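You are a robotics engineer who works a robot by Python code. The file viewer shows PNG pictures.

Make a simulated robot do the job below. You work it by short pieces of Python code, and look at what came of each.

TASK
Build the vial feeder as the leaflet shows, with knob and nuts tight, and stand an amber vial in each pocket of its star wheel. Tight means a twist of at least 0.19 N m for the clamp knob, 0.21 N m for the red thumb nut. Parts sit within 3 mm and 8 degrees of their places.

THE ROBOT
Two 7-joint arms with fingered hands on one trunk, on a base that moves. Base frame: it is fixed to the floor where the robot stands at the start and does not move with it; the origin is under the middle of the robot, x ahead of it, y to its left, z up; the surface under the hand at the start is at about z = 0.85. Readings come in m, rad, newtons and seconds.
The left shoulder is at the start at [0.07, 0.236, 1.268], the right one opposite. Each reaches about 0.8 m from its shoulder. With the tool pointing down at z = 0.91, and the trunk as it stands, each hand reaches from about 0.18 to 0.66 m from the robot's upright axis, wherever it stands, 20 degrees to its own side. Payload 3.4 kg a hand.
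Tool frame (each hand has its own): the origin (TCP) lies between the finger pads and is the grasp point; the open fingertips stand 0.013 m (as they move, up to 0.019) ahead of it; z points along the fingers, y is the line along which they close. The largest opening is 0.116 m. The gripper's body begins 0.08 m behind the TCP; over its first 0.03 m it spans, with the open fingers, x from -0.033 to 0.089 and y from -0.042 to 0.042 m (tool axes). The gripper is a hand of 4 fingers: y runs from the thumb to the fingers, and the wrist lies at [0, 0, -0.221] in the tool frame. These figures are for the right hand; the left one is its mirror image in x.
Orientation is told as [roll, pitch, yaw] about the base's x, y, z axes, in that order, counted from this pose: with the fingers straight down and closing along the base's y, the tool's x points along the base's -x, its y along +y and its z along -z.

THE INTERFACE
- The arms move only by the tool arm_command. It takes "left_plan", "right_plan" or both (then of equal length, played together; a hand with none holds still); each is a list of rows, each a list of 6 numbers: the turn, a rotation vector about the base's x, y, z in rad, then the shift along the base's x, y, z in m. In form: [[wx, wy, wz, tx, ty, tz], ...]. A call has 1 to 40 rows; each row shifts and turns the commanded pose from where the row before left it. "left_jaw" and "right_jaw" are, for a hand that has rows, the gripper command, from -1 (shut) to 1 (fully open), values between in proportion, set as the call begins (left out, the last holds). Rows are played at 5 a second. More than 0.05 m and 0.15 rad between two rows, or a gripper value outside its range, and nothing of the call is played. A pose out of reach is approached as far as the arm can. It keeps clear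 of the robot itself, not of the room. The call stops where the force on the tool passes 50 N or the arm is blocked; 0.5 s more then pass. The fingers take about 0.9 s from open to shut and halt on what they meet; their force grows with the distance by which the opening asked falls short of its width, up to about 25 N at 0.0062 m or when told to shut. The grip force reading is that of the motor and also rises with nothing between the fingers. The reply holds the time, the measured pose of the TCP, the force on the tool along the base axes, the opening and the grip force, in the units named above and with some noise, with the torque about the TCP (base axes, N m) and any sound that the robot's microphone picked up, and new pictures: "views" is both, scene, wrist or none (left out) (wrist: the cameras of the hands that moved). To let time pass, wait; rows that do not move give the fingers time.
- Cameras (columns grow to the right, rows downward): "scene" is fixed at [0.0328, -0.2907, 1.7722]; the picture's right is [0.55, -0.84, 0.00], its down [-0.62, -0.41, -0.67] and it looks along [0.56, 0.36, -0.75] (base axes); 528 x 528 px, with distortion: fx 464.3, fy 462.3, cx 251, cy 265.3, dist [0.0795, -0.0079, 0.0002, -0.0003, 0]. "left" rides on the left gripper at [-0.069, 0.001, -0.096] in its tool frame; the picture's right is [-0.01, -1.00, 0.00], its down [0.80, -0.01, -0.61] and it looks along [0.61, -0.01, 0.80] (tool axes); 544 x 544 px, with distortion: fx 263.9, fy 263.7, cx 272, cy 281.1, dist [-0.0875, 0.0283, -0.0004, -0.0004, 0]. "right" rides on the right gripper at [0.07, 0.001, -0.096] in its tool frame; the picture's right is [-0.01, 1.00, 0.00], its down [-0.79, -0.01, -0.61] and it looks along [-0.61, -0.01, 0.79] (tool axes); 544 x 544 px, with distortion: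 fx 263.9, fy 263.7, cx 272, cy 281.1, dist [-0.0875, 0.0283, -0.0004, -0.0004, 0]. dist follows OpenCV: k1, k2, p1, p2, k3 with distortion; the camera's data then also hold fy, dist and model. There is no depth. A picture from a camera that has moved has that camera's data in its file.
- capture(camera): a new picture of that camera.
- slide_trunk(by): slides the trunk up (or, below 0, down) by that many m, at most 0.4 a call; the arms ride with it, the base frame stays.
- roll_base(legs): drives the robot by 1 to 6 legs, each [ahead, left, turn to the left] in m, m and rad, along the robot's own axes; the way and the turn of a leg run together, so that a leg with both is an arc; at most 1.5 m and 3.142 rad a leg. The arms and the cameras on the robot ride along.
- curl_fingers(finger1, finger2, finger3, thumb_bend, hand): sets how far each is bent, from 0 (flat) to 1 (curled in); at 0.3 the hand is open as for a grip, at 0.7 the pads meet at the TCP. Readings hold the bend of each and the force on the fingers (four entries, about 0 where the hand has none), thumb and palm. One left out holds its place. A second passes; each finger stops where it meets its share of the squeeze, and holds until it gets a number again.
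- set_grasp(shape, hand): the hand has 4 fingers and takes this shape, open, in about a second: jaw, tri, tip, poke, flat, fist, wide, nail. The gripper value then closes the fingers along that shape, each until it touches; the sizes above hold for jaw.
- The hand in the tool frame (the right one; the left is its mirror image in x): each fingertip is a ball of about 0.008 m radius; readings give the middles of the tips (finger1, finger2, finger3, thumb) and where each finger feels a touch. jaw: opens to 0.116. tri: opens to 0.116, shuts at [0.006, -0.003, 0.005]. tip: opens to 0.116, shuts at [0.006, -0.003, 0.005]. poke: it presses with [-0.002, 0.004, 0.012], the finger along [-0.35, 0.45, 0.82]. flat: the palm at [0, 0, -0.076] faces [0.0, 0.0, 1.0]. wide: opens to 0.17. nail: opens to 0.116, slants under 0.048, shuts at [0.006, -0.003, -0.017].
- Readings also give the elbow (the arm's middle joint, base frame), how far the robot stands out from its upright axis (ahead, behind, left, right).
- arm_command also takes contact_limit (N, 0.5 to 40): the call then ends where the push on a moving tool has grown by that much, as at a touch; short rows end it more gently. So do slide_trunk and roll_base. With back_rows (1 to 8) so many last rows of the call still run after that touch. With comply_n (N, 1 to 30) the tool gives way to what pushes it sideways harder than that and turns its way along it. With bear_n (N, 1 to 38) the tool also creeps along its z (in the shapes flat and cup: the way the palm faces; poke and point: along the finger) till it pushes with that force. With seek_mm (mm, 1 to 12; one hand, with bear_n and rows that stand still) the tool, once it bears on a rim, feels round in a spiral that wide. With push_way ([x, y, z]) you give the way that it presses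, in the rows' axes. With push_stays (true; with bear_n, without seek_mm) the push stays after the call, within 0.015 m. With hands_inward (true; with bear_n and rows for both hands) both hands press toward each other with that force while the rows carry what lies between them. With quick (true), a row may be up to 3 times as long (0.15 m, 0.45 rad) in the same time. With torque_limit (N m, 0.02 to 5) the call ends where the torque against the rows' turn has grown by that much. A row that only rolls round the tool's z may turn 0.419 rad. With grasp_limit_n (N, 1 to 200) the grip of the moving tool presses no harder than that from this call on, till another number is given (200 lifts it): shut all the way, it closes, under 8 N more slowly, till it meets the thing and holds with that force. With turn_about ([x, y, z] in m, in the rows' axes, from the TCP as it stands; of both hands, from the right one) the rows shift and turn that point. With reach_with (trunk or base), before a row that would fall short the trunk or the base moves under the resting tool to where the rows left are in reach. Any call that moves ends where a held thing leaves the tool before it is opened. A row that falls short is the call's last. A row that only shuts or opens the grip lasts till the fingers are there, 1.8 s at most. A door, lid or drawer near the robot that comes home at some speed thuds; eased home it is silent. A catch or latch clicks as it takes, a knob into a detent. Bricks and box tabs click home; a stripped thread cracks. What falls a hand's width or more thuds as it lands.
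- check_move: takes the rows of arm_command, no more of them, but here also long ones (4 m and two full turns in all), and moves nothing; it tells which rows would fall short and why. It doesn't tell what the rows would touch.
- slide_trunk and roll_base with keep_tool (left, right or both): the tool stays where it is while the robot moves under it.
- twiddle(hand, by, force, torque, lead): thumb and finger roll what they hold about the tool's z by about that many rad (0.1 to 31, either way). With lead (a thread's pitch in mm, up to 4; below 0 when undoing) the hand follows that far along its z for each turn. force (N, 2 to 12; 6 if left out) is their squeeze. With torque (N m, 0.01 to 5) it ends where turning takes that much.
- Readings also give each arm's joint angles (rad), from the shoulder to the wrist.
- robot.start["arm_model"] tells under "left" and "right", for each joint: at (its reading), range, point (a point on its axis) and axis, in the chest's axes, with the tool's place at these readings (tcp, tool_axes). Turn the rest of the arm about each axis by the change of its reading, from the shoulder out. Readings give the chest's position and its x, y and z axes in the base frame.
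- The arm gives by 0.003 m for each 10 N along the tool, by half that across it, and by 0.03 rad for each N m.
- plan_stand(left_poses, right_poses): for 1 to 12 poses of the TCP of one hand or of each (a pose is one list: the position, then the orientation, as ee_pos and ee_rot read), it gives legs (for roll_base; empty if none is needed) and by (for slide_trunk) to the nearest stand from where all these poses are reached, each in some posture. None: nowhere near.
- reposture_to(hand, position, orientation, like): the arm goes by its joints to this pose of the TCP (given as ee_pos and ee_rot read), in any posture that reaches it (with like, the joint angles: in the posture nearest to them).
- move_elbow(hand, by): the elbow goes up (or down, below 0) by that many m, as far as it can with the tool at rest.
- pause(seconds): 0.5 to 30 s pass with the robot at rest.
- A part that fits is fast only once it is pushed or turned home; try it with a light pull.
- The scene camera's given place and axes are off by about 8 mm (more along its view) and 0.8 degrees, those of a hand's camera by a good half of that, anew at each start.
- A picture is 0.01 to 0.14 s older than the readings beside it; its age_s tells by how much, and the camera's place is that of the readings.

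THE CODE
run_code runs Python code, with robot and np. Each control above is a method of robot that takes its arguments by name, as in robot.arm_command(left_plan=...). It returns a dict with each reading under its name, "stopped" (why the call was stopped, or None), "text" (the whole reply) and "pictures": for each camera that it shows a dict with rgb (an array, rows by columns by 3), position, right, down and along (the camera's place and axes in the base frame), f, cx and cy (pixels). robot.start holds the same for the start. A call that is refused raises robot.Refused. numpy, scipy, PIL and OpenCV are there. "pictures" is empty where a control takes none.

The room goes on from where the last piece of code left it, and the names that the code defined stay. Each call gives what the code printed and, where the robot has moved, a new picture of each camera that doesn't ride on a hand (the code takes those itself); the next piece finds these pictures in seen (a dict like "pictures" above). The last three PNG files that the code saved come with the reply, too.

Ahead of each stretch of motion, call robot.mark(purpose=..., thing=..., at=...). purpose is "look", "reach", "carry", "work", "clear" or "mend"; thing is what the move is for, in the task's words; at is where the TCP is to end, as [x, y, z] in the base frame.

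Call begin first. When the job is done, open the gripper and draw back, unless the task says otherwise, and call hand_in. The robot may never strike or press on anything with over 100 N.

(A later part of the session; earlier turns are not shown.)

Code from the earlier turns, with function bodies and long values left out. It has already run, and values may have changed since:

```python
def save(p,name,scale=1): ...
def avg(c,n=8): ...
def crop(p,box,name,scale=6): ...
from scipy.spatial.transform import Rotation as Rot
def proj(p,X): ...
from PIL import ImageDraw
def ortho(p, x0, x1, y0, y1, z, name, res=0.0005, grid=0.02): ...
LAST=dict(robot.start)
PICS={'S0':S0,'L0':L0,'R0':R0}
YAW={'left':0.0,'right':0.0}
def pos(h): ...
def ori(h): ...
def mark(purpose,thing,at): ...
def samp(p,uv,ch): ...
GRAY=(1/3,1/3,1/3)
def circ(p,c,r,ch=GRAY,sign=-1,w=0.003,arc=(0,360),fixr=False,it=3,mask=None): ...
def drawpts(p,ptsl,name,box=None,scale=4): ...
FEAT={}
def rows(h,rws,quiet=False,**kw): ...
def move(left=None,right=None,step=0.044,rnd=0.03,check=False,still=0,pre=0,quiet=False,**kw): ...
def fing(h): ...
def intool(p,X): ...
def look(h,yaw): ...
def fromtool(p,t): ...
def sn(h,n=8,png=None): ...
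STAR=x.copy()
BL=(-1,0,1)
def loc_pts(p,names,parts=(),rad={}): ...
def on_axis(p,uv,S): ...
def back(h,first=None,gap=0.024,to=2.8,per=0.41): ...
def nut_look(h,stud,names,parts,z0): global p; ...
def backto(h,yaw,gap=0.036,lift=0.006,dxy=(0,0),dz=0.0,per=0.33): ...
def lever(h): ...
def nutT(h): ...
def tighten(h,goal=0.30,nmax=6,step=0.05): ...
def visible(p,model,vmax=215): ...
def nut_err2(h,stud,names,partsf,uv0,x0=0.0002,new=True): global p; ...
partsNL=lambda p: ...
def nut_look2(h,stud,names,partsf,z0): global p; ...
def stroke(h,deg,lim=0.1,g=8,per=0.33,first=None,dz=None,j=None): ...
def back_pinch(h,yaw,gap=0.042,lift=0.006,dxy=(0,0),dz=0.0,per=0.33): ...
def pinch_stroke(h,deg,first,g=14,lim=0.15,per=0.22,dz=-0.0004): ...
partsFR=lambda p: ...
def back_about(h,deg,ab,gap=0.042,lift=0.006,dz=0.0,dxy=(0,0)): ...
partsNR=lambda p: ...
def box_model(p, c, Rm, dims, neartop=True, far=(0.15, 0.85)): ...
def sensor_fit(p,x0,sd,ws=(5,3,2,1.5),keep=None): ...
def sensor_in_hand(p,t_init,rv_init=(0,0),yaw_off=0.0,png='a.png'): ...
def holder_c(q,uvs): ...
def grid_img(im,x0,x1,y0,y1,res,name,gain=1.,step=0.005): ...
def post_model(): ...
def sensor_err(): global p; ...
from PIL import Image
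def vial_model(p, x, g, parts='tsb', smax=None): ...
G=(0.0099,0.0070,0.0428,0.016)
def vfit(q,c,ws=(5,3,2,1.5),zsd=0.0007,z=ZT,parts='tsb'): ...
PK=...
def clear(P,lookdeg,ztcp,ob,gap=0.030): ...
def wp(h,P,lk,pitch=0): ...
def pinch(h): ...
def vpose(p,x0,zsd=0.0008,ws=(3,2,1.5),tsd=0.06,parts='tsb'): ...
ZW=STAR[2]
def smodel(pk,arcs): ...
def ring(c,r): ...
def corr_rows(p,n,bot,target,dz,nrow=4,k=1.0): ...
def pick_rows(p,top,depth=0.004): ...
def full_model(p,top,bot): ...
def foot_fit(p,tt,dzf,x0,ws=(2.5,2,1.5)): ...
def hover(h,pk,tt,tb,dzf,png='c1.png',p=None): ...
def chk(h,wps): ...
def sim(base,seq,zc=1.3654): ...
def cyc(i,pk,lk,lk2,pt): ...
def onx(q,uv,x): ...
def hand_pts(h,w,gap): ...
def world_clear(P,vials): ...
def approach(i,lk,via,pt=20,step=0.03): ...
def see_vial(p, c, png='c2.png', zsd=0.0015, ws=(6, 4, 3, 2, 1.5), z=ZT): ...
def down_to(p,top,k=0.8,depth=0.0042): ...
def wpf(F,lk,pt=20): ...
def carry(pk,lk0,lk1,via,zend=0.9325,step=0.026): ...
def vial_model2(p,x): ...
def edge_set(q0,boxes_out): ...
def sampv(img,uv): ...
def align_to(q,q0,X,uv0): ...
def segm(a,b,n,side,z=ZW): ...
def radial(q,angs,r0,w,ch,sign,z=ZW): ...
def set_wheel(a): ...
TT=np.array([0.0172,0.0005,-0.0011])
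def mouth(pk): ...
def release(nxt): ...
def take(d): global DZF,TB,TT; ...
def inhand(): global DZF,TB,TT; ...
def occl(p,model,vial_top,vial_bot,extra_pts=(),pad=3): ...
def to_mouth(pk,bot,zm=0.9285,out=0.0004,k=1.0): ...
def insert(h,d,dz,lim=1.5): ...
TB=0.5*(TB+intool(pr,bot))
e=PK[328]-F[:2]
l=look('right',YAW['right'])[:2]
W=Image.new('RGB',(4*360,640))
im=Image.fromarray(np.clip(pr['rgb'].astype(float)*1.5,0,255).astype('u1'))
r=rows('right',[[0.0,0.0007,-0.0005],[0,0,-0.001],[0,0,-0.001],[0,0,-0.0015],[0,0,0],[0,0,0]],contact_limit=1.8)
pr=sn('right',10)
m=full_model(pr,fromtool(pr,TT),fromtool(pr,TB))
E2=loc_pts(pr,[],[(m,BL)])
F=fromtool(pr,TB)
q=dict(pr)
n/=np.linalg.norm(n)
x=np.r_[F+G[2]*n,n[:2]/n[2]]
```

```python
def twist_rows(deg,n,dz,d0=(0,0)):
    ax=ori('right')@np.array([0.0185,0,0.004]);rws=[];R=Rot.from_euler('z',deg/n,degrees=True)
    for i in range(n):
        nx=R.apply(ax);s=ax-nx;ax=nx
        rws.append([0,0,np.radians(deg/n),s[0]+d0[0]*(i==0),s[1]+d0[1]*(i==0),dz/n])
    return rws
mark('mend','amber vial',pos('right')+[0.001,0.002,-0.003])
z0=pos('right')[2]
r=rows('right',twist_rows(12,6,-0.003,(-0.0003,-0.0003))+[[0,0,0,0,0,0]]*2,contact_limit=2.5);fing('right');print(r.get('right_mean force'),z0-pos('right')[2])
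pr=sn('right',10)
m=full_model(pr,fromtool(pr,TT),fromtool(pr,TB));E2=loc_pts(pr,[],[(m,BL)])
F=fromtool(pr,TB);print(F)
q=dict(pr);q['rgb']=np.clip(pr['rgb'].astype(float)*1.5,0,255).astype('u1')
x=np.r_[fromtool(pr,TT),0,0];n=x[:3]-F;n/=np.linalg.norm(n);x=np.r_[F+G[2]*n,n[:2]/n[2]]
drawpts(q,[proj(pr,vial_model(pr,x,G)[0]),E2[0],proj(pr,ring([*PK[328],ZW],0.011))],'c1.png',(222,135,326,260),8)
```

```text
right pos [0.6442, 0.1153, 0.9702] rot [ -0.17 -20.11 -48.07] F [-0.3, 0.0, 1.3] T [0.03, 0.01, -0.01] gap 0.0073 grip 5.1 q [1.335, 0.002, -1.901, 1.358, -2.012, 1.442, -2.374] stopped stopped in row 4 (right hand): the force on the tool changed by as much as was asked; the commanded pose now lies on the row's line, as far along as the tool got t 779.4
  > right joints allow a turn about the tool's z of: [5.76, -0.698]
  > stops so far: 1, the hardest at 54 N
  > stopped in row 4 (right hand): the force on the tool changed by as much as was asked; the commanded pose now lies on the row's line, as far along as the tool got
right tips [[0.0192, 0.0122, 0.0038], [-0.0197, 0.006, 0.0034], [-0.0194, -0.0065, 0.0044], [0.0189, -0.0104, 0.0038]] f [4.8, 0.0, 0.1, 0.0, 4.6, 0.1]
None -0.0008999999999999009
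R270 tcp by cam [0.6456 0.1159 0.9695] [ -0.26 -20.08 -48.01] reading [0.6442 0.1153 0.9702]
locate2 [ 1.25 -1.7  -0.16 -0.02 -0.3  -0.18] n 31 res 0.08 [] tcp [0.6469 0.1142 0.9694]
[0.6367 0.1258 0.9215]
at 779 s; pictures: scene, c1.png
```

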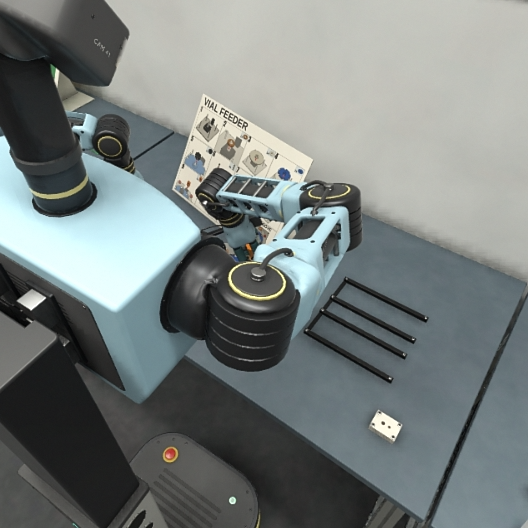

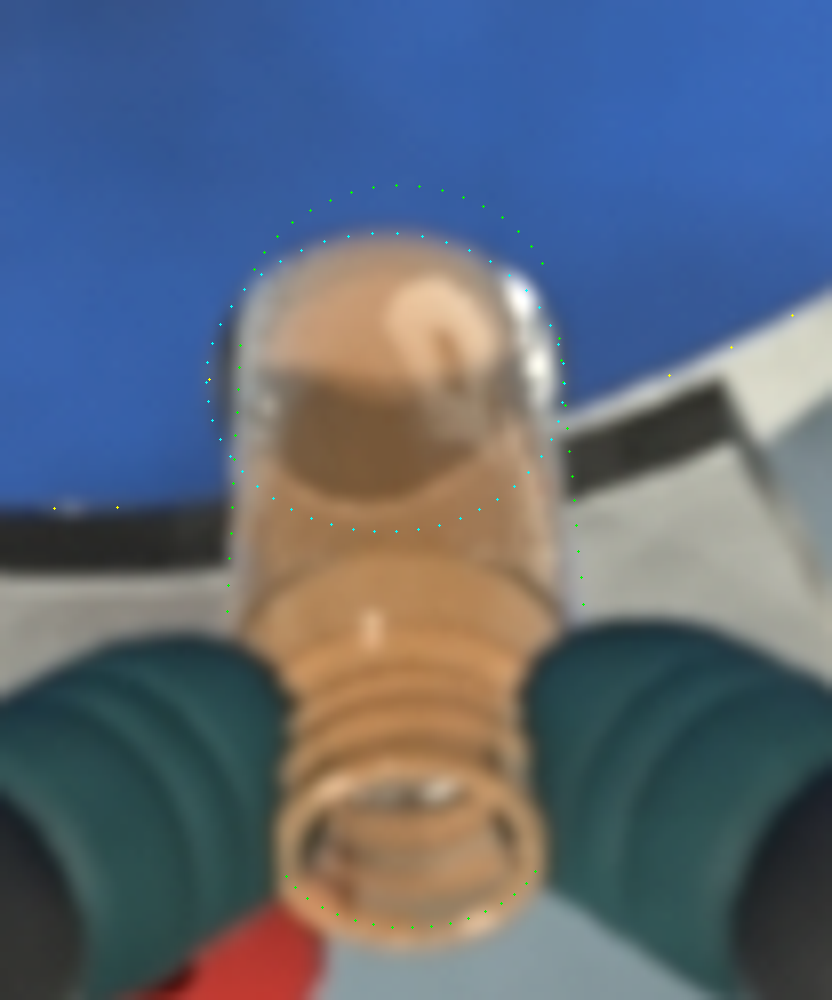

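```python
for k,angs in [('R262',[290,296,302,308,314,338,341]),('R263',[290,296,302,308,314,338,341]),('R269',[290,296,302,308,314,338,341]),('R270',[290,296,302,308,314,338,341]),('R256',[226,234,242,250,256,280,286,294,302,310,322,328,334]),('R250',[200,222,228,234,242,250,262,268,274]),('R228',[18,44,52,60,68]),('R244',[110,118,126,134,158])]:
    q=PICS[k];g=radial(q,np.array(angs),0.0838,0.002,GRAY,1);w=radial(q,np.array(angs),0.078,0.0015,BL,-1)
    print(k,' '.join('%d:%.1f/%.1f'%(a,x,y) for a,x,y in zip(angs,w,g)))
W=Image.new('RGB',(1500,500))
for j,k in enumerate(['R217','R256','R233']):
    q=PICS[k];im=ortho(q,0.611,0.661,0.10,0.15,ZW,None,res=0.0001)
    im=Image.fromarray(np.clip(im.astype(float)*1.5,0,255).astype('u1'));D=ImageDraw.Draw(im,'RGBA')
    c=((0.15-PK[328][1])/0.0001,(0.661-PK[328][0])/0.0001);D.ellipse([c[0]-100,c[1]-100,c[0]+100,c[1]+100],outline=(0,255,0,160));W.paste(im,(j*500,0))
W.save('t.png');save(pr,'r.png',2)
```

```text
R262 290:78.0/82.7 296:78.0/82.8 302:77.9/82.7 308:78.0/82.7 314:77.9/82.8 338:77.6/83.4 341:77.6/83.4
R263 290:78.0/82.7 296:78.0/82.6 302:78.0/82.8 308:78.0/82.6 314:78.0/82.8 338:77.6/83.4 341:77.7/83.4
R269 290:77.9/83.1 296:78.0/83.1 302:78.0/83.2 308:78.1/83.3 314:78.0/83.5 338:77.5/84.0 341:77.5/84.1
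R270 290:78.0/83.3 296:78.0/83.4 302:78.0/83.4 308:78.0/83.6 314:77.9/83.7 338:77.5/84.1 341:77.6/84.2
R256 226:78.1/82.6 234:78.1/82.6 242:78.1/82.6 250:77.9/82.4 256:78.0/82.6 280:78.0/82.7 286:78.1/82.7 294:78.1/82.9 302:77.6/83.0 310:77.8/83.1 322:77.0/83.4 328:77.5/83.6 334:78.3/83.8
R250 200:78.0/83.1 222:78.1/82.7 228:78.1/82.7 234:78.1/82.6 242:78.2/82.6 250:78.1/82.7 262:78.2/82.8 268:78.3/82.8 274:78.3/82.9
R228 18:77.7/83.0 44:77.8/82.9 52:78.0/83.0 60:78.1/83.2 68:77.9/82.9
R244 110:78.1/83.9 118:78.1/84.0 126:78.1/84.1 134:77.5/83.9 158:77.6/84.7
at 779 s; pictures: t.png, r.png
```

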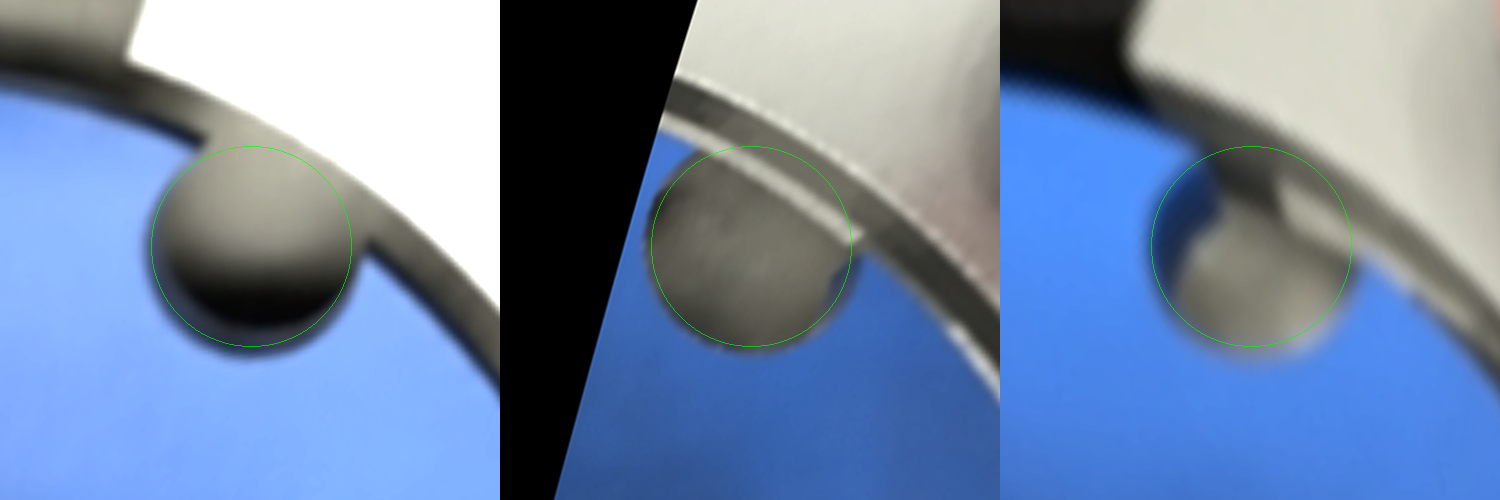

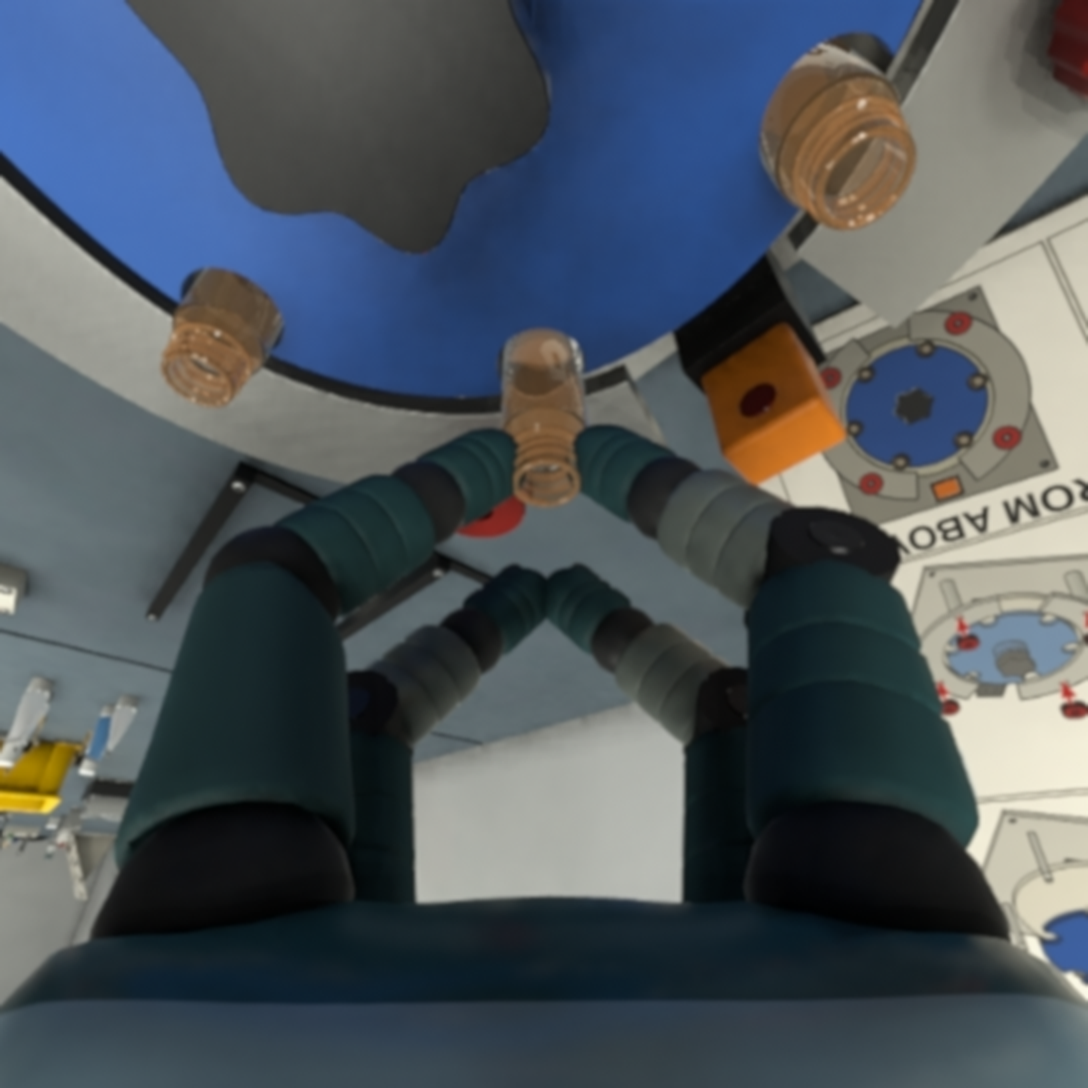

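```python
mark('mend','amber vial',pos('right')+[0.002,0.001,0.009])
rw=twist_rows(9,3,0.006);rw=[[0,0,0,0,0,0.003]]+rw+[[0,0,0,0.0004,-0.0005,-0.001],[0,0,0,0,0,0]]
r=rows('right',rw);fing('right')
pr=sn('right',10)
m=full_model(pr,fromtool(pr,TT),fromtool(pr,TB));E2=loc_pts(pr,[],[(m,BL)])
F=fromtool(pr,TB);print(F,PK[328])
angs=np.array([296,302,308,314,340]);print(radial(pr,angs,0.0835,0.002,GRAY,1),radial(pr,angs,0.078,0.0015,BL,-1))
q=dict(pr);q['rgb']=np.clip(pr['rgb'].astype(float)*1.5,0,255).astype('u1')
x=np.r_[fromtool(pr,TT),0,0];n=x[:3]-F;n/=np.linalg.norm(n);x=np.r_[F+G[2]*n,n[:2]/n[2]]
drawpts(q,[proj(pr,vial_model(pr,x,G)[0]),E2[0],proj(pr,ring([*PK[328],ZW],0.011))],'c1.png',(222,135,326,260),8)
```

```text
right pos [0.6468, 0.1162, 0.9776] rot [ -0.4  -20.05 -39.19] F [0.0, 0.6, -0.3] T [0.01, 0.0, 0.01] gap 0.0072 grip 5.4 q [1.368, 0.031, -1.916, 1.426, -2.026, 1.408, -2.482] stopped None t 781.0
  > right joints allow a turn about the tool's z of: [5.934, -0.524]
  > stops so far: 1, the hardest at 54 N
right tips [[0.0192, 0.0122, 0.0038], [-0.0197, 0.006, 0.0034], [-0.0194, -0.0065, 0.0044], [0.0189, -0.0104, 0.0038]] f [4.2, 0.1, 0.0, 0.1, 4.2, 0.0]
R271 tcp by cam [0.6465 0.1161 0.9779] [ -0.46 -19.87 -39.19] reading [0.6468 0.1162 0.9776]
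locate2 [ 1.24  0.1  -0.26  0.06 -0.21 -0.29] n 32 res 0.08 [] tcp [0.6477 0.1162 0.9776]
[0.6356 0.1261 0.9298] [0.6364 0.1248]
[82.9 82.9 82.9 83.1 83.5] [78.  78.  77.9 78.  77.4]
at 781 s; pictures: scene, c1.png
```

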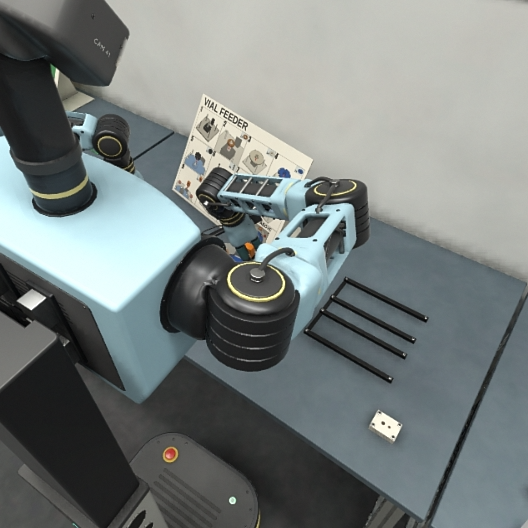

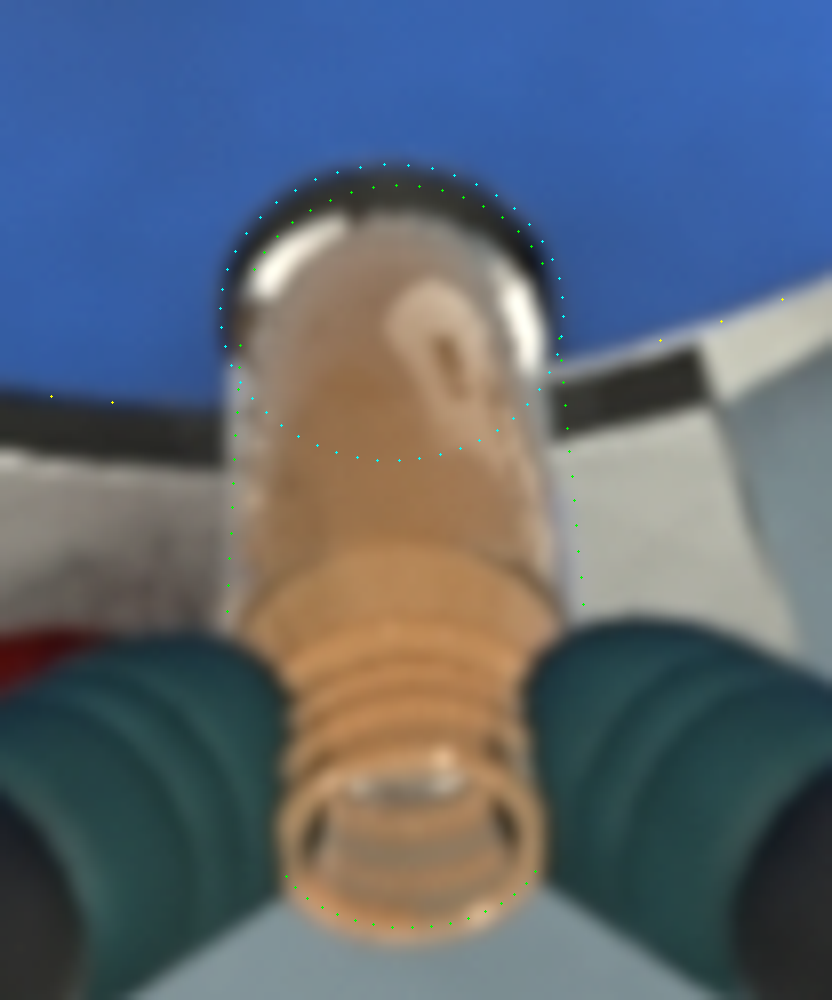

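```python
DZF=0.0467;TT=np.array([0.0159,0.0003,-0.0017]);TB=np.array([0.0297,-0.0002,0.0389])
cp=circ(pr,[*PK[328],ZW],0.0109,ch=BL,sign=1,w=0.002,arc=(70,215),fixr=True);print('pocket',cp['c'],cp['res'])
x,n,bot,E,e,M=foot_fit(pr,TT,DZF,fromtool(pr,TB))
l=look('right',YAW['right'])[:2];er=cp['c'][:2]-bot[:2]
print('top',x[:3],'tilt',np.degrees(x[3:]),'res %.2f'%e,'TB',intool(pr,bot),'foot',bot,'err',er,'beyond %.4f right %.4f'%(-er@l,-er@pr['right'][:2]))
drawpts(q,[E,M,cp['E'][::3],proj(pr,ring(cp['c'],0.011))],'c1.png',(222,135,326,260),8)
```

```text
pocket [0.6362 0.1247 0.9271] 3.7244753891763765e-05
top [0.6359 0.1262 0.9737] tilt [0.0018 2.0274] res 0.20 TB [ 0.0296 -0.0006  0.039 ] foot [0.6359 0.1247 0.9309] err [ 0.0003 -0.    ] beyond -0.0003 right -0.0002
at 781 s; pictures: c1.png
```

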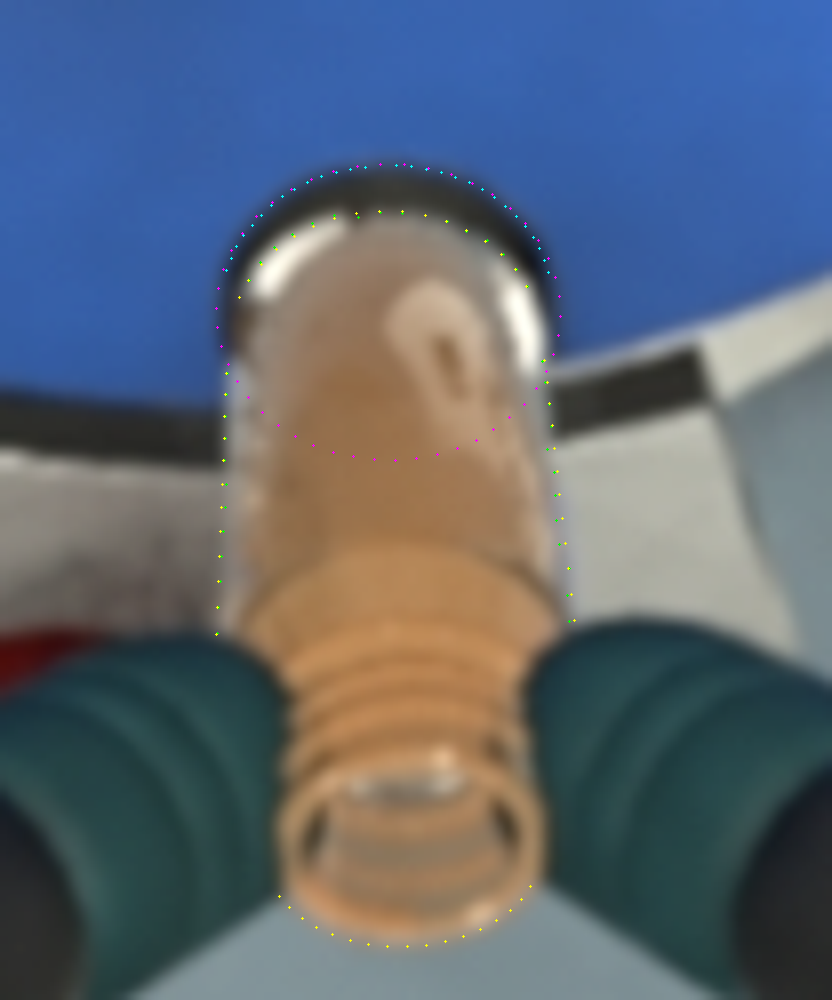

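```python
TB=intool(pr,bot);TT=intool(pr,x[:3]);PK[328]=cp['c'][:2].copy()
STAR[3]=np.arctan2(*(PK[328]-STAR[:2])[::-1])+2*np.pi-np.radians(240);print(np.degrees(STAR[3]))
mark('mend','amber vial',pos('right')+[0.0007,-0.0004,-0.003])
r=rows('right',[[0.0007,-0.0004,-0.001],[0,0,-0.0012],[0,0,-0.0008]]);fing('right')
def mouth2():
    p=sn('right',10);m=full_model(p,fromtool(p,TT),fromtool(p,TB));E2=loc_pts(p,[],[(m,BL)])
    F=fromtool(p,TB);er=PK[328]-F[:2];l=look('right',YAW['right'])[:2];print('foot',F,'beyond %.4f right %.4f'%(-er@l,-er@p['right'][:2]))
    q=dict(p);q['rgb']=np.clip(p['rgb'].astype(float)*1.5,0,255).astype('u1')
    n=fromtool(p,TT)-F;n/=np.linalg.norm(n);x=np.r_[F+G[2]*n,n[:2]/n[2]]
    drawpts(q,[proj(p,vial_model(p,x,G)[0]),E2[0],proj(p,ring([*PK[328],ZW],0.011))],'c1.png',(222,135,326,260),8);return p
pr=mouth2()
```

```text
88.17524414792325
right pos [0.6478, 0.1163, 0.9742] rot [ -0.4  -20.05 -39.19] F [-0.3, 0.0, 0.5] T [0.02, 0.03, 0.03] gap 0.0072 grip 4.4 q [1.365, 0.03, -1.92, 1.417, -2.028, 1.403, -2.485] stopped None t 781.7
  > right joints allow a turn about the tool's z of: [5.934, -0.524]
  > stops so far: 1, the hardest at 54 N
right tips [[0.0192, 0.0122, 0.0038], [-0.0197, 0.006, 0.0034], [-0.0194, -0.0065, 0.0044], [0.0189, -0.0104, 0.0038]] f [4.3, 0.0, 0.0, 0.0, 4.2, 0.0]
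R272 tcp by cam [0.6484 0.1149 0.9735] [ -0.43 -20.06 -39.24] reading [0.6478 0.1163 0.9742]
locate2 [ 0.57  0.78  1.32 -0.02 -0.02 -0.08] n 39 res 0.09 [] tcp [0.649  0.1157 0.9748]
foot [0.6373 0.1241 0.9281] beyond 0.0012 right 0.0003
at 782 s; pictures: scene, c1.png
```

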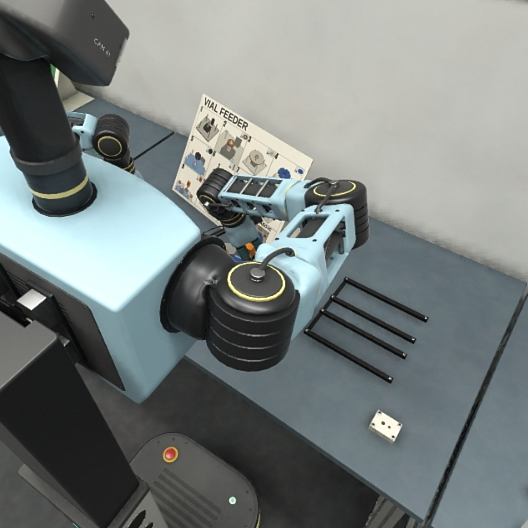

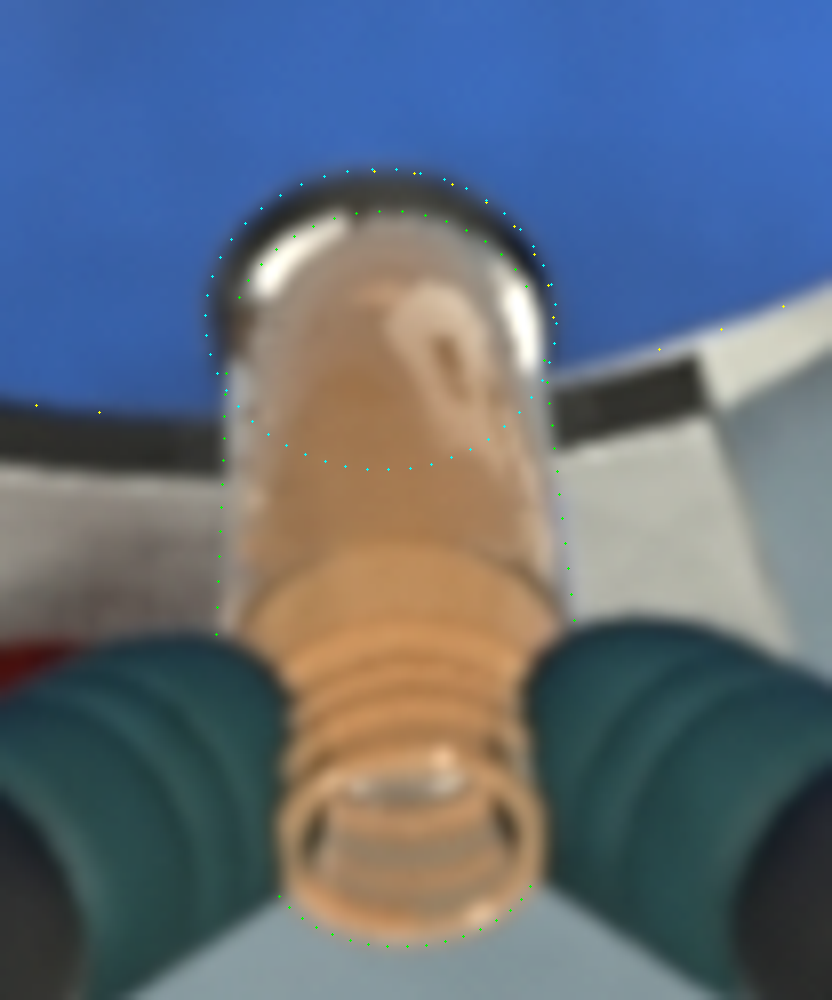

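```python
r=rows('right',[[-0.0006,0.00015,-0.0004],[0,0,-0.0006]]);fing('right')
pr=mouth2()
```

```text
right pos [0.6483, 0.1169, 0.973] rot [ -0.4  -20.05 -39.19] F [0.4, -0.1, -0.5] T [-0.03, 0.0, -0.01] gap 0.0069 grip 5.2 q [1.36, 0.026, -1.922, 1.412, -2.03, 1.4, -2.484] stopped None t 782.6
  > right joints allow a turn about the tool's z of: [5.934, -0.524]
  > stops so far: 1, the hardest at 54 N
right tips [[0.0196, 0.0116, 0.0051], [-0.0197, 0.006, 0.0034], [-0.0194, -0.0065, 0.0044], [0.0186, -0.0117, 0.0042]] f [4.9, 0.0, 0.1, 0.1, 4.9, 0.0]
R273 tcp by cam [0.6496 0.1166 0.972 ] [ -0.44 -20.01 -39.2 ] reading [0.6483 0.1169 0.973 ]
locate2 [-1.   -0.98  0.63  0.11 -0.13 -0.4 ] n 35 res 0.08 [] tcp [0.6486 0.1156 0.9726]
foot [0.6369 0.124  0.9259] beyond 0.0009 right -0.0001
at 783 s; pictures: scene, c1.png
```

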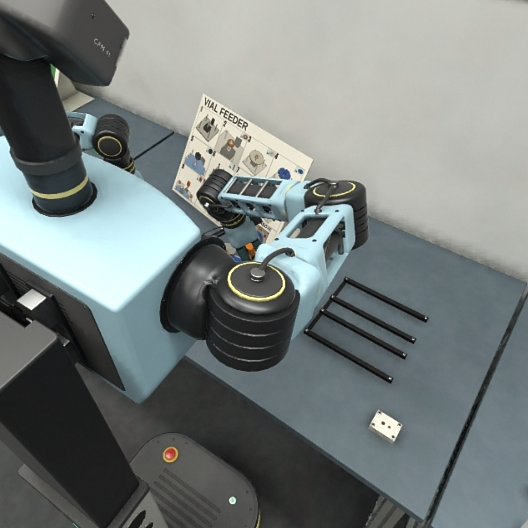

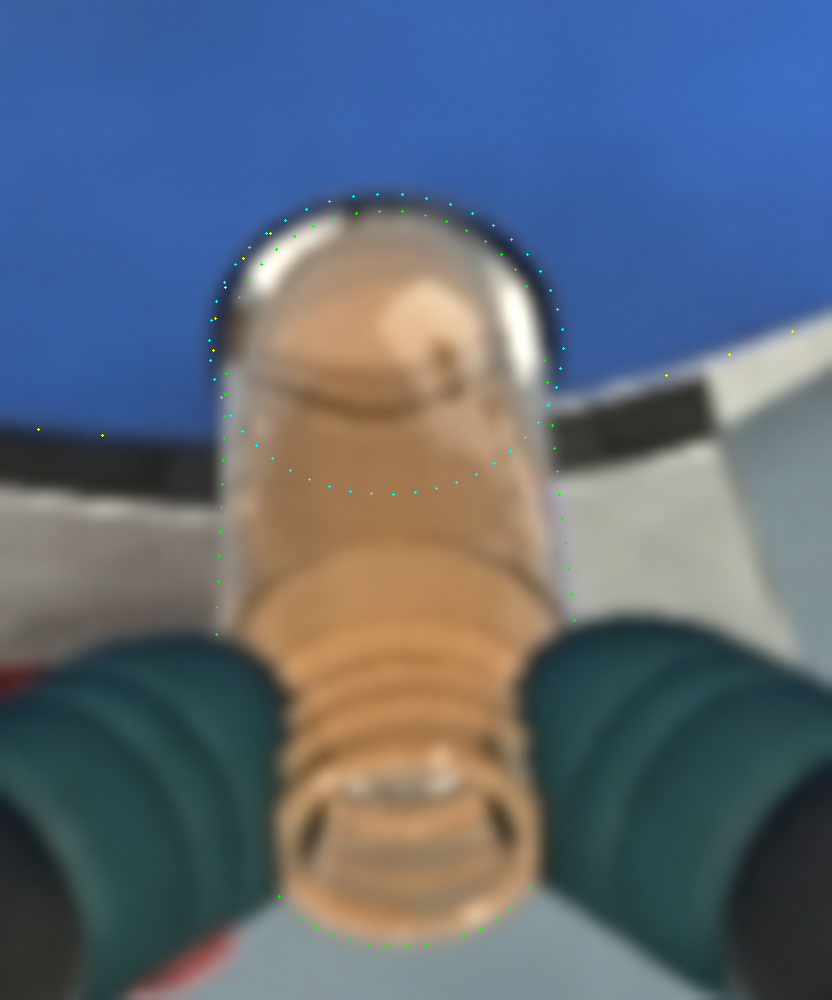

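```python
z0=pos('right')[2];mark('carry','amber vial',pos('right')+[0,0,-0.0205])
r=rows('right',[[-0.0001,0.0001,-0.0008],[0,0,-0.001],[0,0,-0.0012],[0,0,-0.0015],[0,0,-0.002]]+[[0,0,-0.003]]*4+[[0,0,-0.002],[0,0,-0.0015],[0,0,-0.0008],[0,0,0]],contact_limit=1.8);fing('right');print('went down',z0-pos('right')[2])
pr=mouth2()
```

```text
right pos [0.6465, 0.1149, 0.9542] rot [ -0.4 -20.  -39.3] F [0.0, -0.3, 1.5] T [-0.02, 0.01, 0.02] gap 0.0064 grip 5.2 q [1.325, 0.01, -1.948, 1.37, -2.053, 1.365, -2.484] stopped stopped in row 13 (right hand): the force on the tool changed by as much as was asked; the commanded pose now lies on the row's line, as far along as the tool got t 785.6
  > right joints allow a turn about the tool's z of: [5.934, -0.524]
  > stops so far: 1, the hardest at 54 N
  > stopped in row 13 (right hand): the force on the tool changed by as much as was asked; the commanded pose now lies on the row's line, as far along as the tool got
right tips [[0.0187, 0.0107, 0.0035], [-0.0197, 0.006, 0.0034], [-0.0194, -0.0065, 0.0044], [0.0194, -0.0112, 0.0039]] f [4.7, 0.1, 0.0, 0.0, 4.9, 0.0]
went down 0.018799999999999928
R274 tcp by cam [0.6464 0.1155 0.9518] [ -0.47 -20.04 -39.23] reading [0.6465 0.1149 0.9542]
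locate2 [ 1.04 -0.15  1.08  0.39 -0.45 -0.41] n 24 res 0.12 [] tcp [0.6474 0.1153 0.9529]
foot [0.6357 0.1238 0.9062] beyond 0.0002 right -0.0010
at 786 s; pictures: scene, c1.png
```

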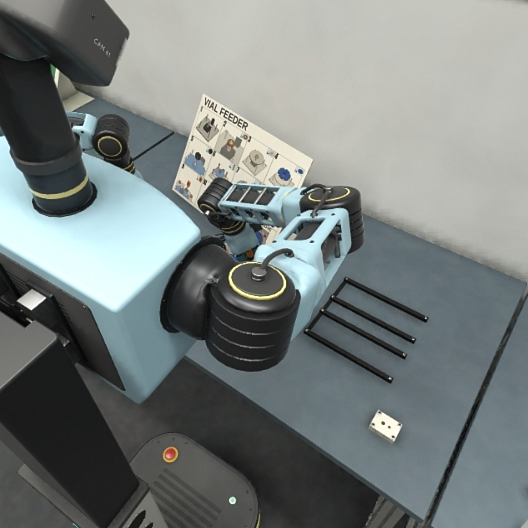

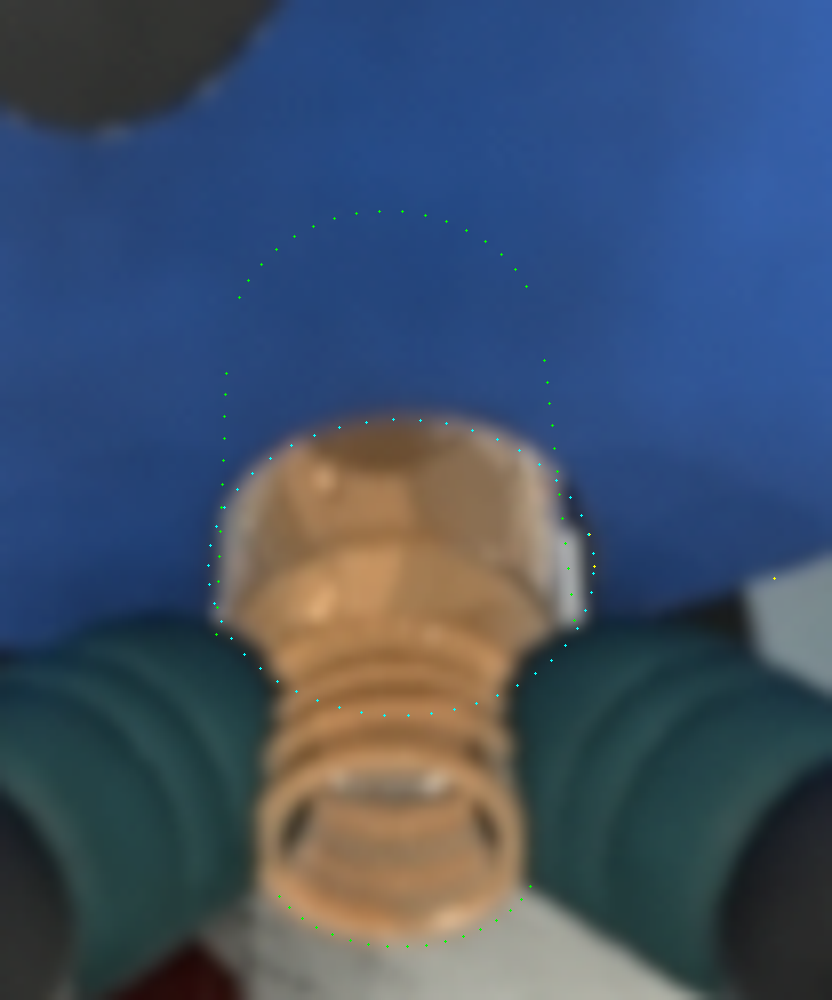

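```python
PLACED=[88,28,148,208,268,328]
release(0);P=pinch('right')
Rw=[wp('right',[P[0]-0.004,P[1]+0.003,0.995],319,20),wp('right',[0.565,0.15,1.085],285,6)]
mark('clear','amber vial',Rw[-1][:3])
r=move(left=[[0.47,0.48,1.07,YAW['left']]],right=Rw,step=0.03,rnd=0.02,left_jaw=1,still=1)
pr=sn('right',10,'r.png')
```

```text
right tips [[0.0196, 0.0215, 0.0052], [-0.0194, 0.0226, 0.0048], [-0.02, -0.0222, 0.0048], [0.0183, -0.0218, 0.0054]] f [0.0, 0.1, 0.0, 0.0, 0.0, 0.1]
None [-0.2, -0.2, -0.5]
left pos [0.4686, 0.4792, 1.0702] rot [  -0.23   -0.06 -107.66] F [-0.8, 0.3, 0.8] T [0.0, -0.01, 0.0] gap 0.1157 grip 0.1 q [1.119, 1.871, -1.466, 2.416, 1.408, -1.258, 0.262] stopped None t 790.6
right pos [0.5683, 0.1331, 1.0929] rot [  0.06  -6.02 -75.29] F [0.9, -0.5, -0.2] T [0.03, 0.02, 0.02] gap 0.0269 grip 0.0 q [1.454, 0.175, -1.62, 1.745, -1.726, 1.623, -1.817] stopped None t 790.6
  > left joints allow a turn about the tool's z of: [3.142, -2.618]
  > right joints allow a turn about the tool's z of: [4.887, -1.047]
  > stops so far: 1, the hardest at 54 N
R275 tcp by cam [0.5685 0.1322 1.0925] [  0.12  -6.02 -75.25] reading [0.5683 0.1331 1.0929]
at 791 s; pictures: scene, r.png
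```

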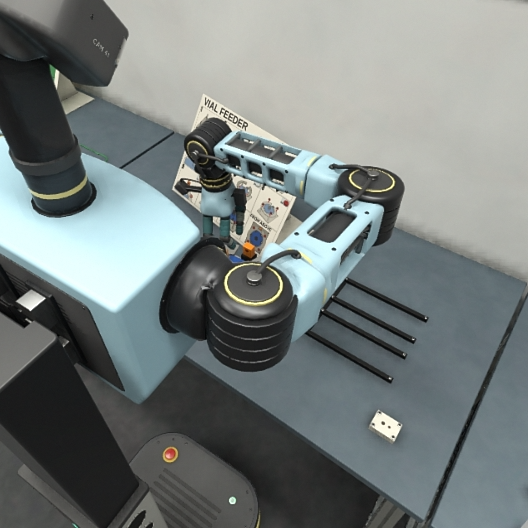

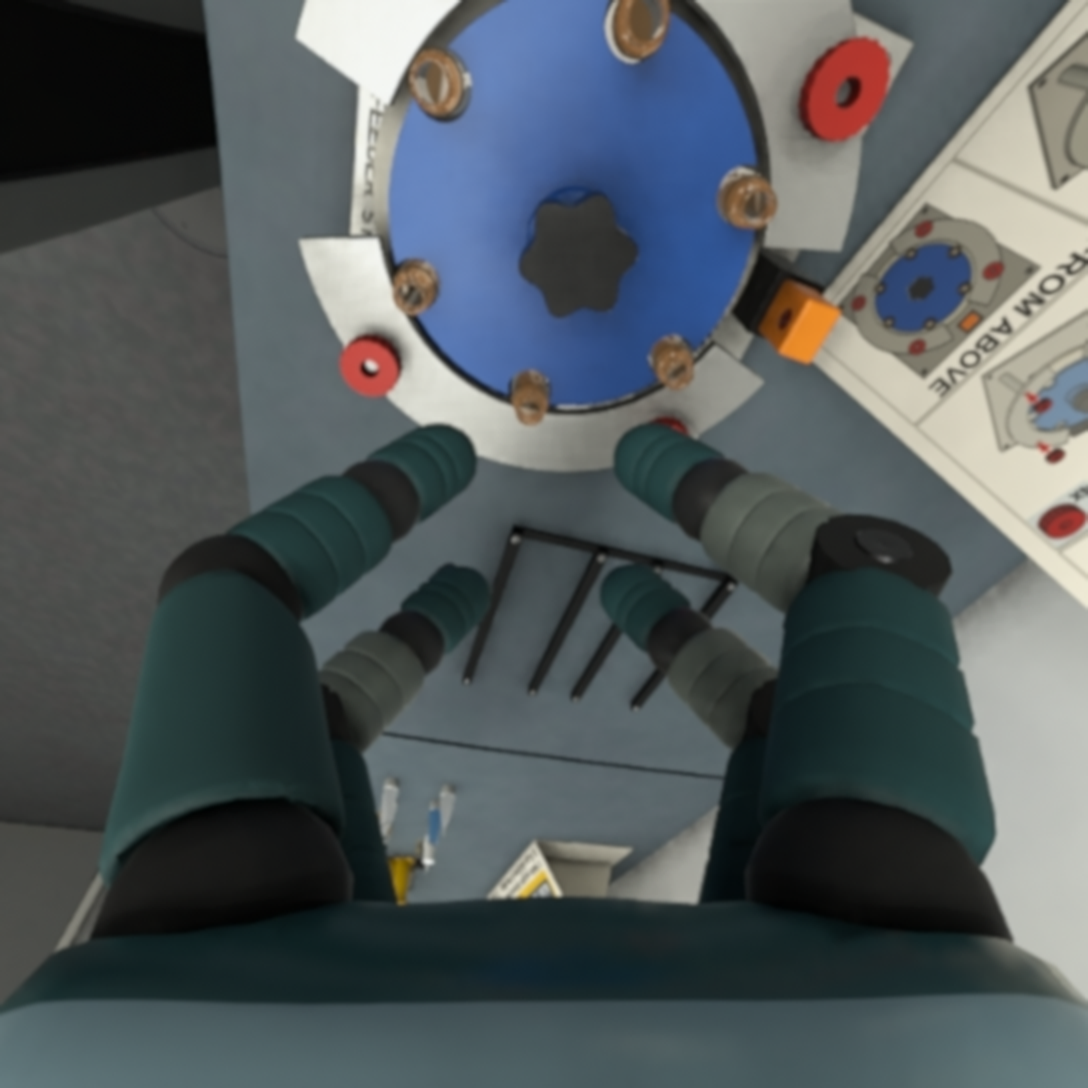

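```python
set_wheel(88.2)
m=full_model(pr,np.array([0.56,0.15,1.4]),np.array([0.56,0.15,1.41]));E2=loc_pts(pr,[],[(m,BL)])
rings=[proj(pr,ring([*PK[a],0.9484],0.007))[::2] for a in PK]
knob=proj(pr,ring([0.5752,0.163,0.961],0.023));nuts=[proj(pr,ring([*FEAT[k][:2],0.9405],0.014)) for k in ['stNR','stFL','stFR']]
sa=np.radians(-2.4);ex=np.array([np.cos(sa),np.sin(sa),0]);ey=np.array([-np.sin(sa),np.cos(sa),0])
sens=proj(pr,np.array([np.array([0.6874,0.1587,0.946])+a*0.0085*ex+b*0.01275*ey for a in (-1,0,1) for b in (-1,0,1) if a or b]))
drawpts(pr,[np.vstack(rings),np.vstack([knob]+nuts),sens,E2[0]],'c1.png',(140,0,460,245),4)
def knob_angle(q):
    a=np.radians(np.arange(0,360,2));N=np.c_[np.cos(a),np.sin(a),0*a];c=np.array([0.5752,0.163,0.961])
    v=samp(q,proj(q,c+0.0205*N),(-1,0,1));vis=(proj(q,c+0.0205*N)[:,1]>2)
    z=((v-v[vis].mean())*np.exp(-1j*7*a))[vis].sum();return np.degrees(-np.angle(-z)/7)%(360/7)
W=Image.new('RGB',(3*400,400))
for j,k in enumerate(['R217','R233','R275']):
    im=Image.fromarray(np.clip(ortho(PICS[k],0.5452,0.6052,0.133,0.193,0.961,None,res=0.00015).astype(float)*1.8,0,255).astype('u1'));W.paste(im,(j*400,0))
W.save('t.png')
```

```text
locate2 [ 0.26  0.03 -0.02  0.   -0.36 -0.44] n 61 res 0.13 [] tcp [0.5688 0.1322 1.0925]
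at 791 s; pictures: c1.png, t.png
```

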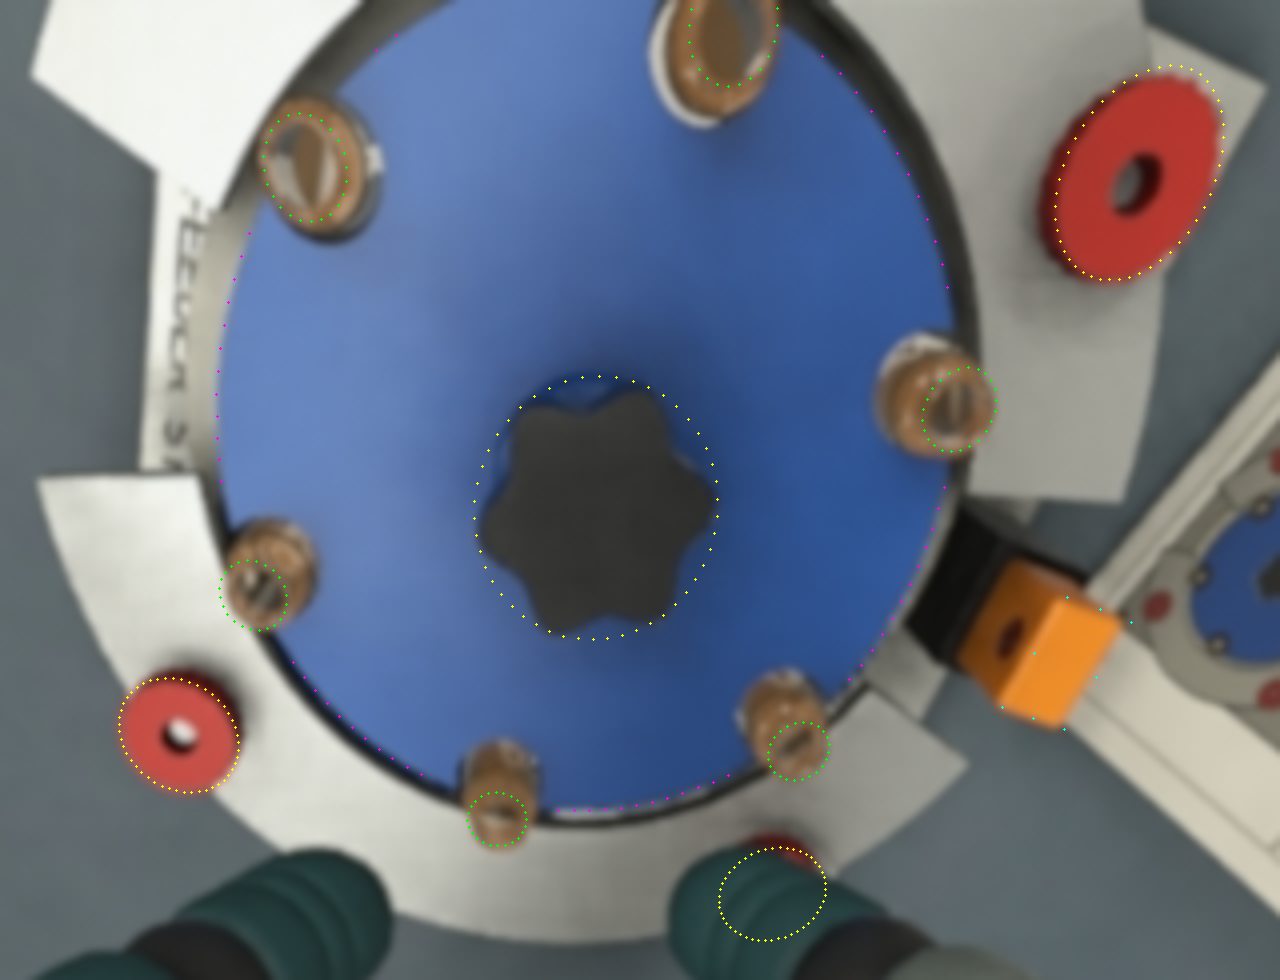

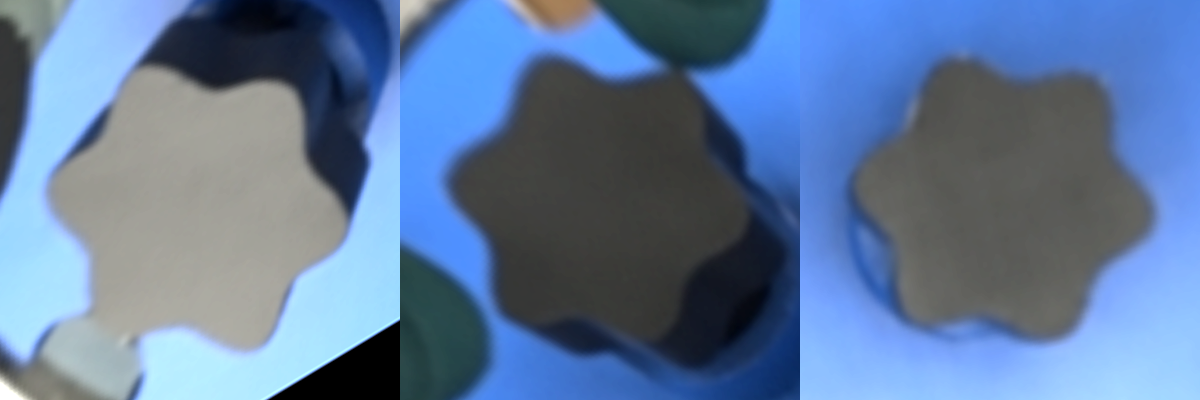

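```python
W_=[0.55,-0.17,1.09,275]
mark('clear','vial feeder',W_[:3])
r=move(right=[W_],step=0.04,right_jaw=1,still=1)
p=avg('scene',8);crop(p,(160,180,340,340),'c1.png',5)
```

```text
right pos [0.5499, -0.1698, 1.0882] rot [ -0.06  -0.11 -84.86] F [0.4, 0.2, -0.2] T [-0.01, 0.02, 0.01] gap 0.1162 grip 0.0 q [1.403, 1.368, -1.597, 2.283, -1.723, 1.449, -2.299] stopped None t 793.7
  > right joints allow a turn about the tool's z of: [5.236, -0.698]
  > stops so far: 1, the hardest at 54 N
at 794 s; pictures: scene, c1.png
```

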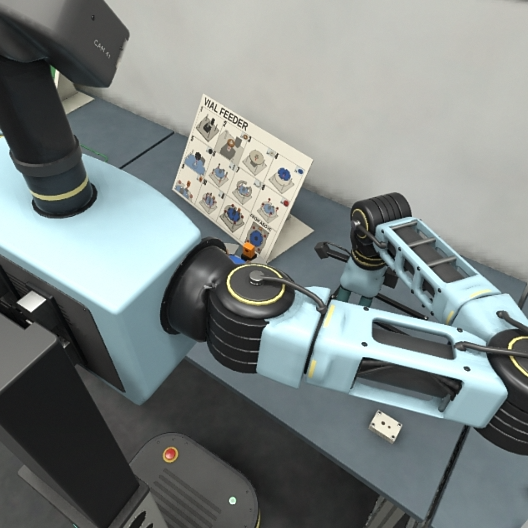

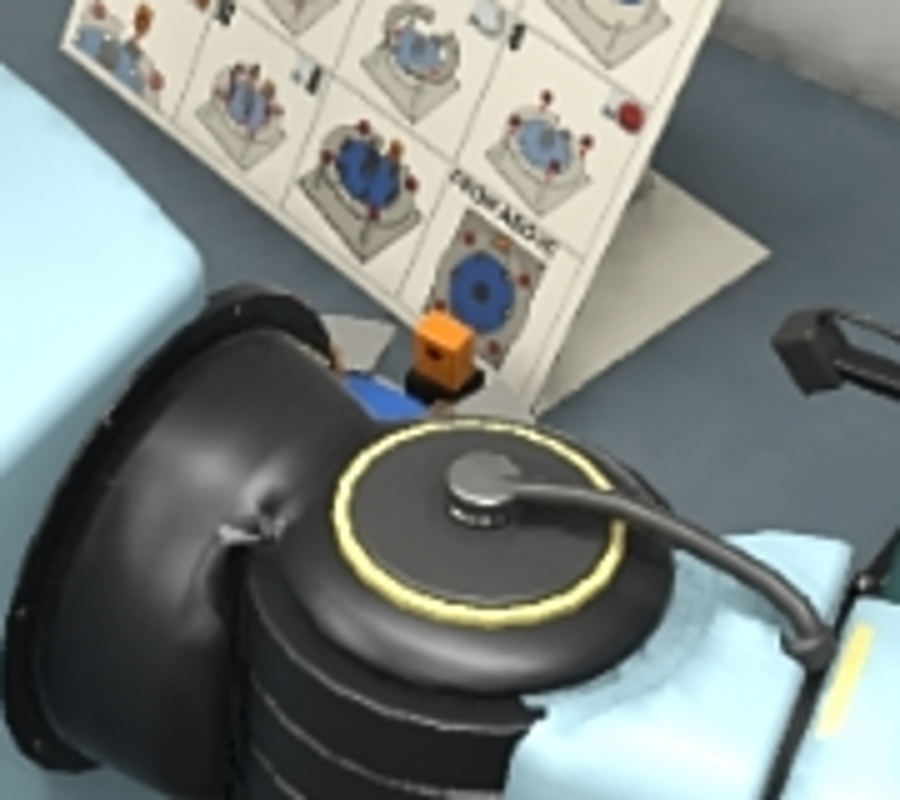

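Request:
hand_in()

```text
Handed in.
```

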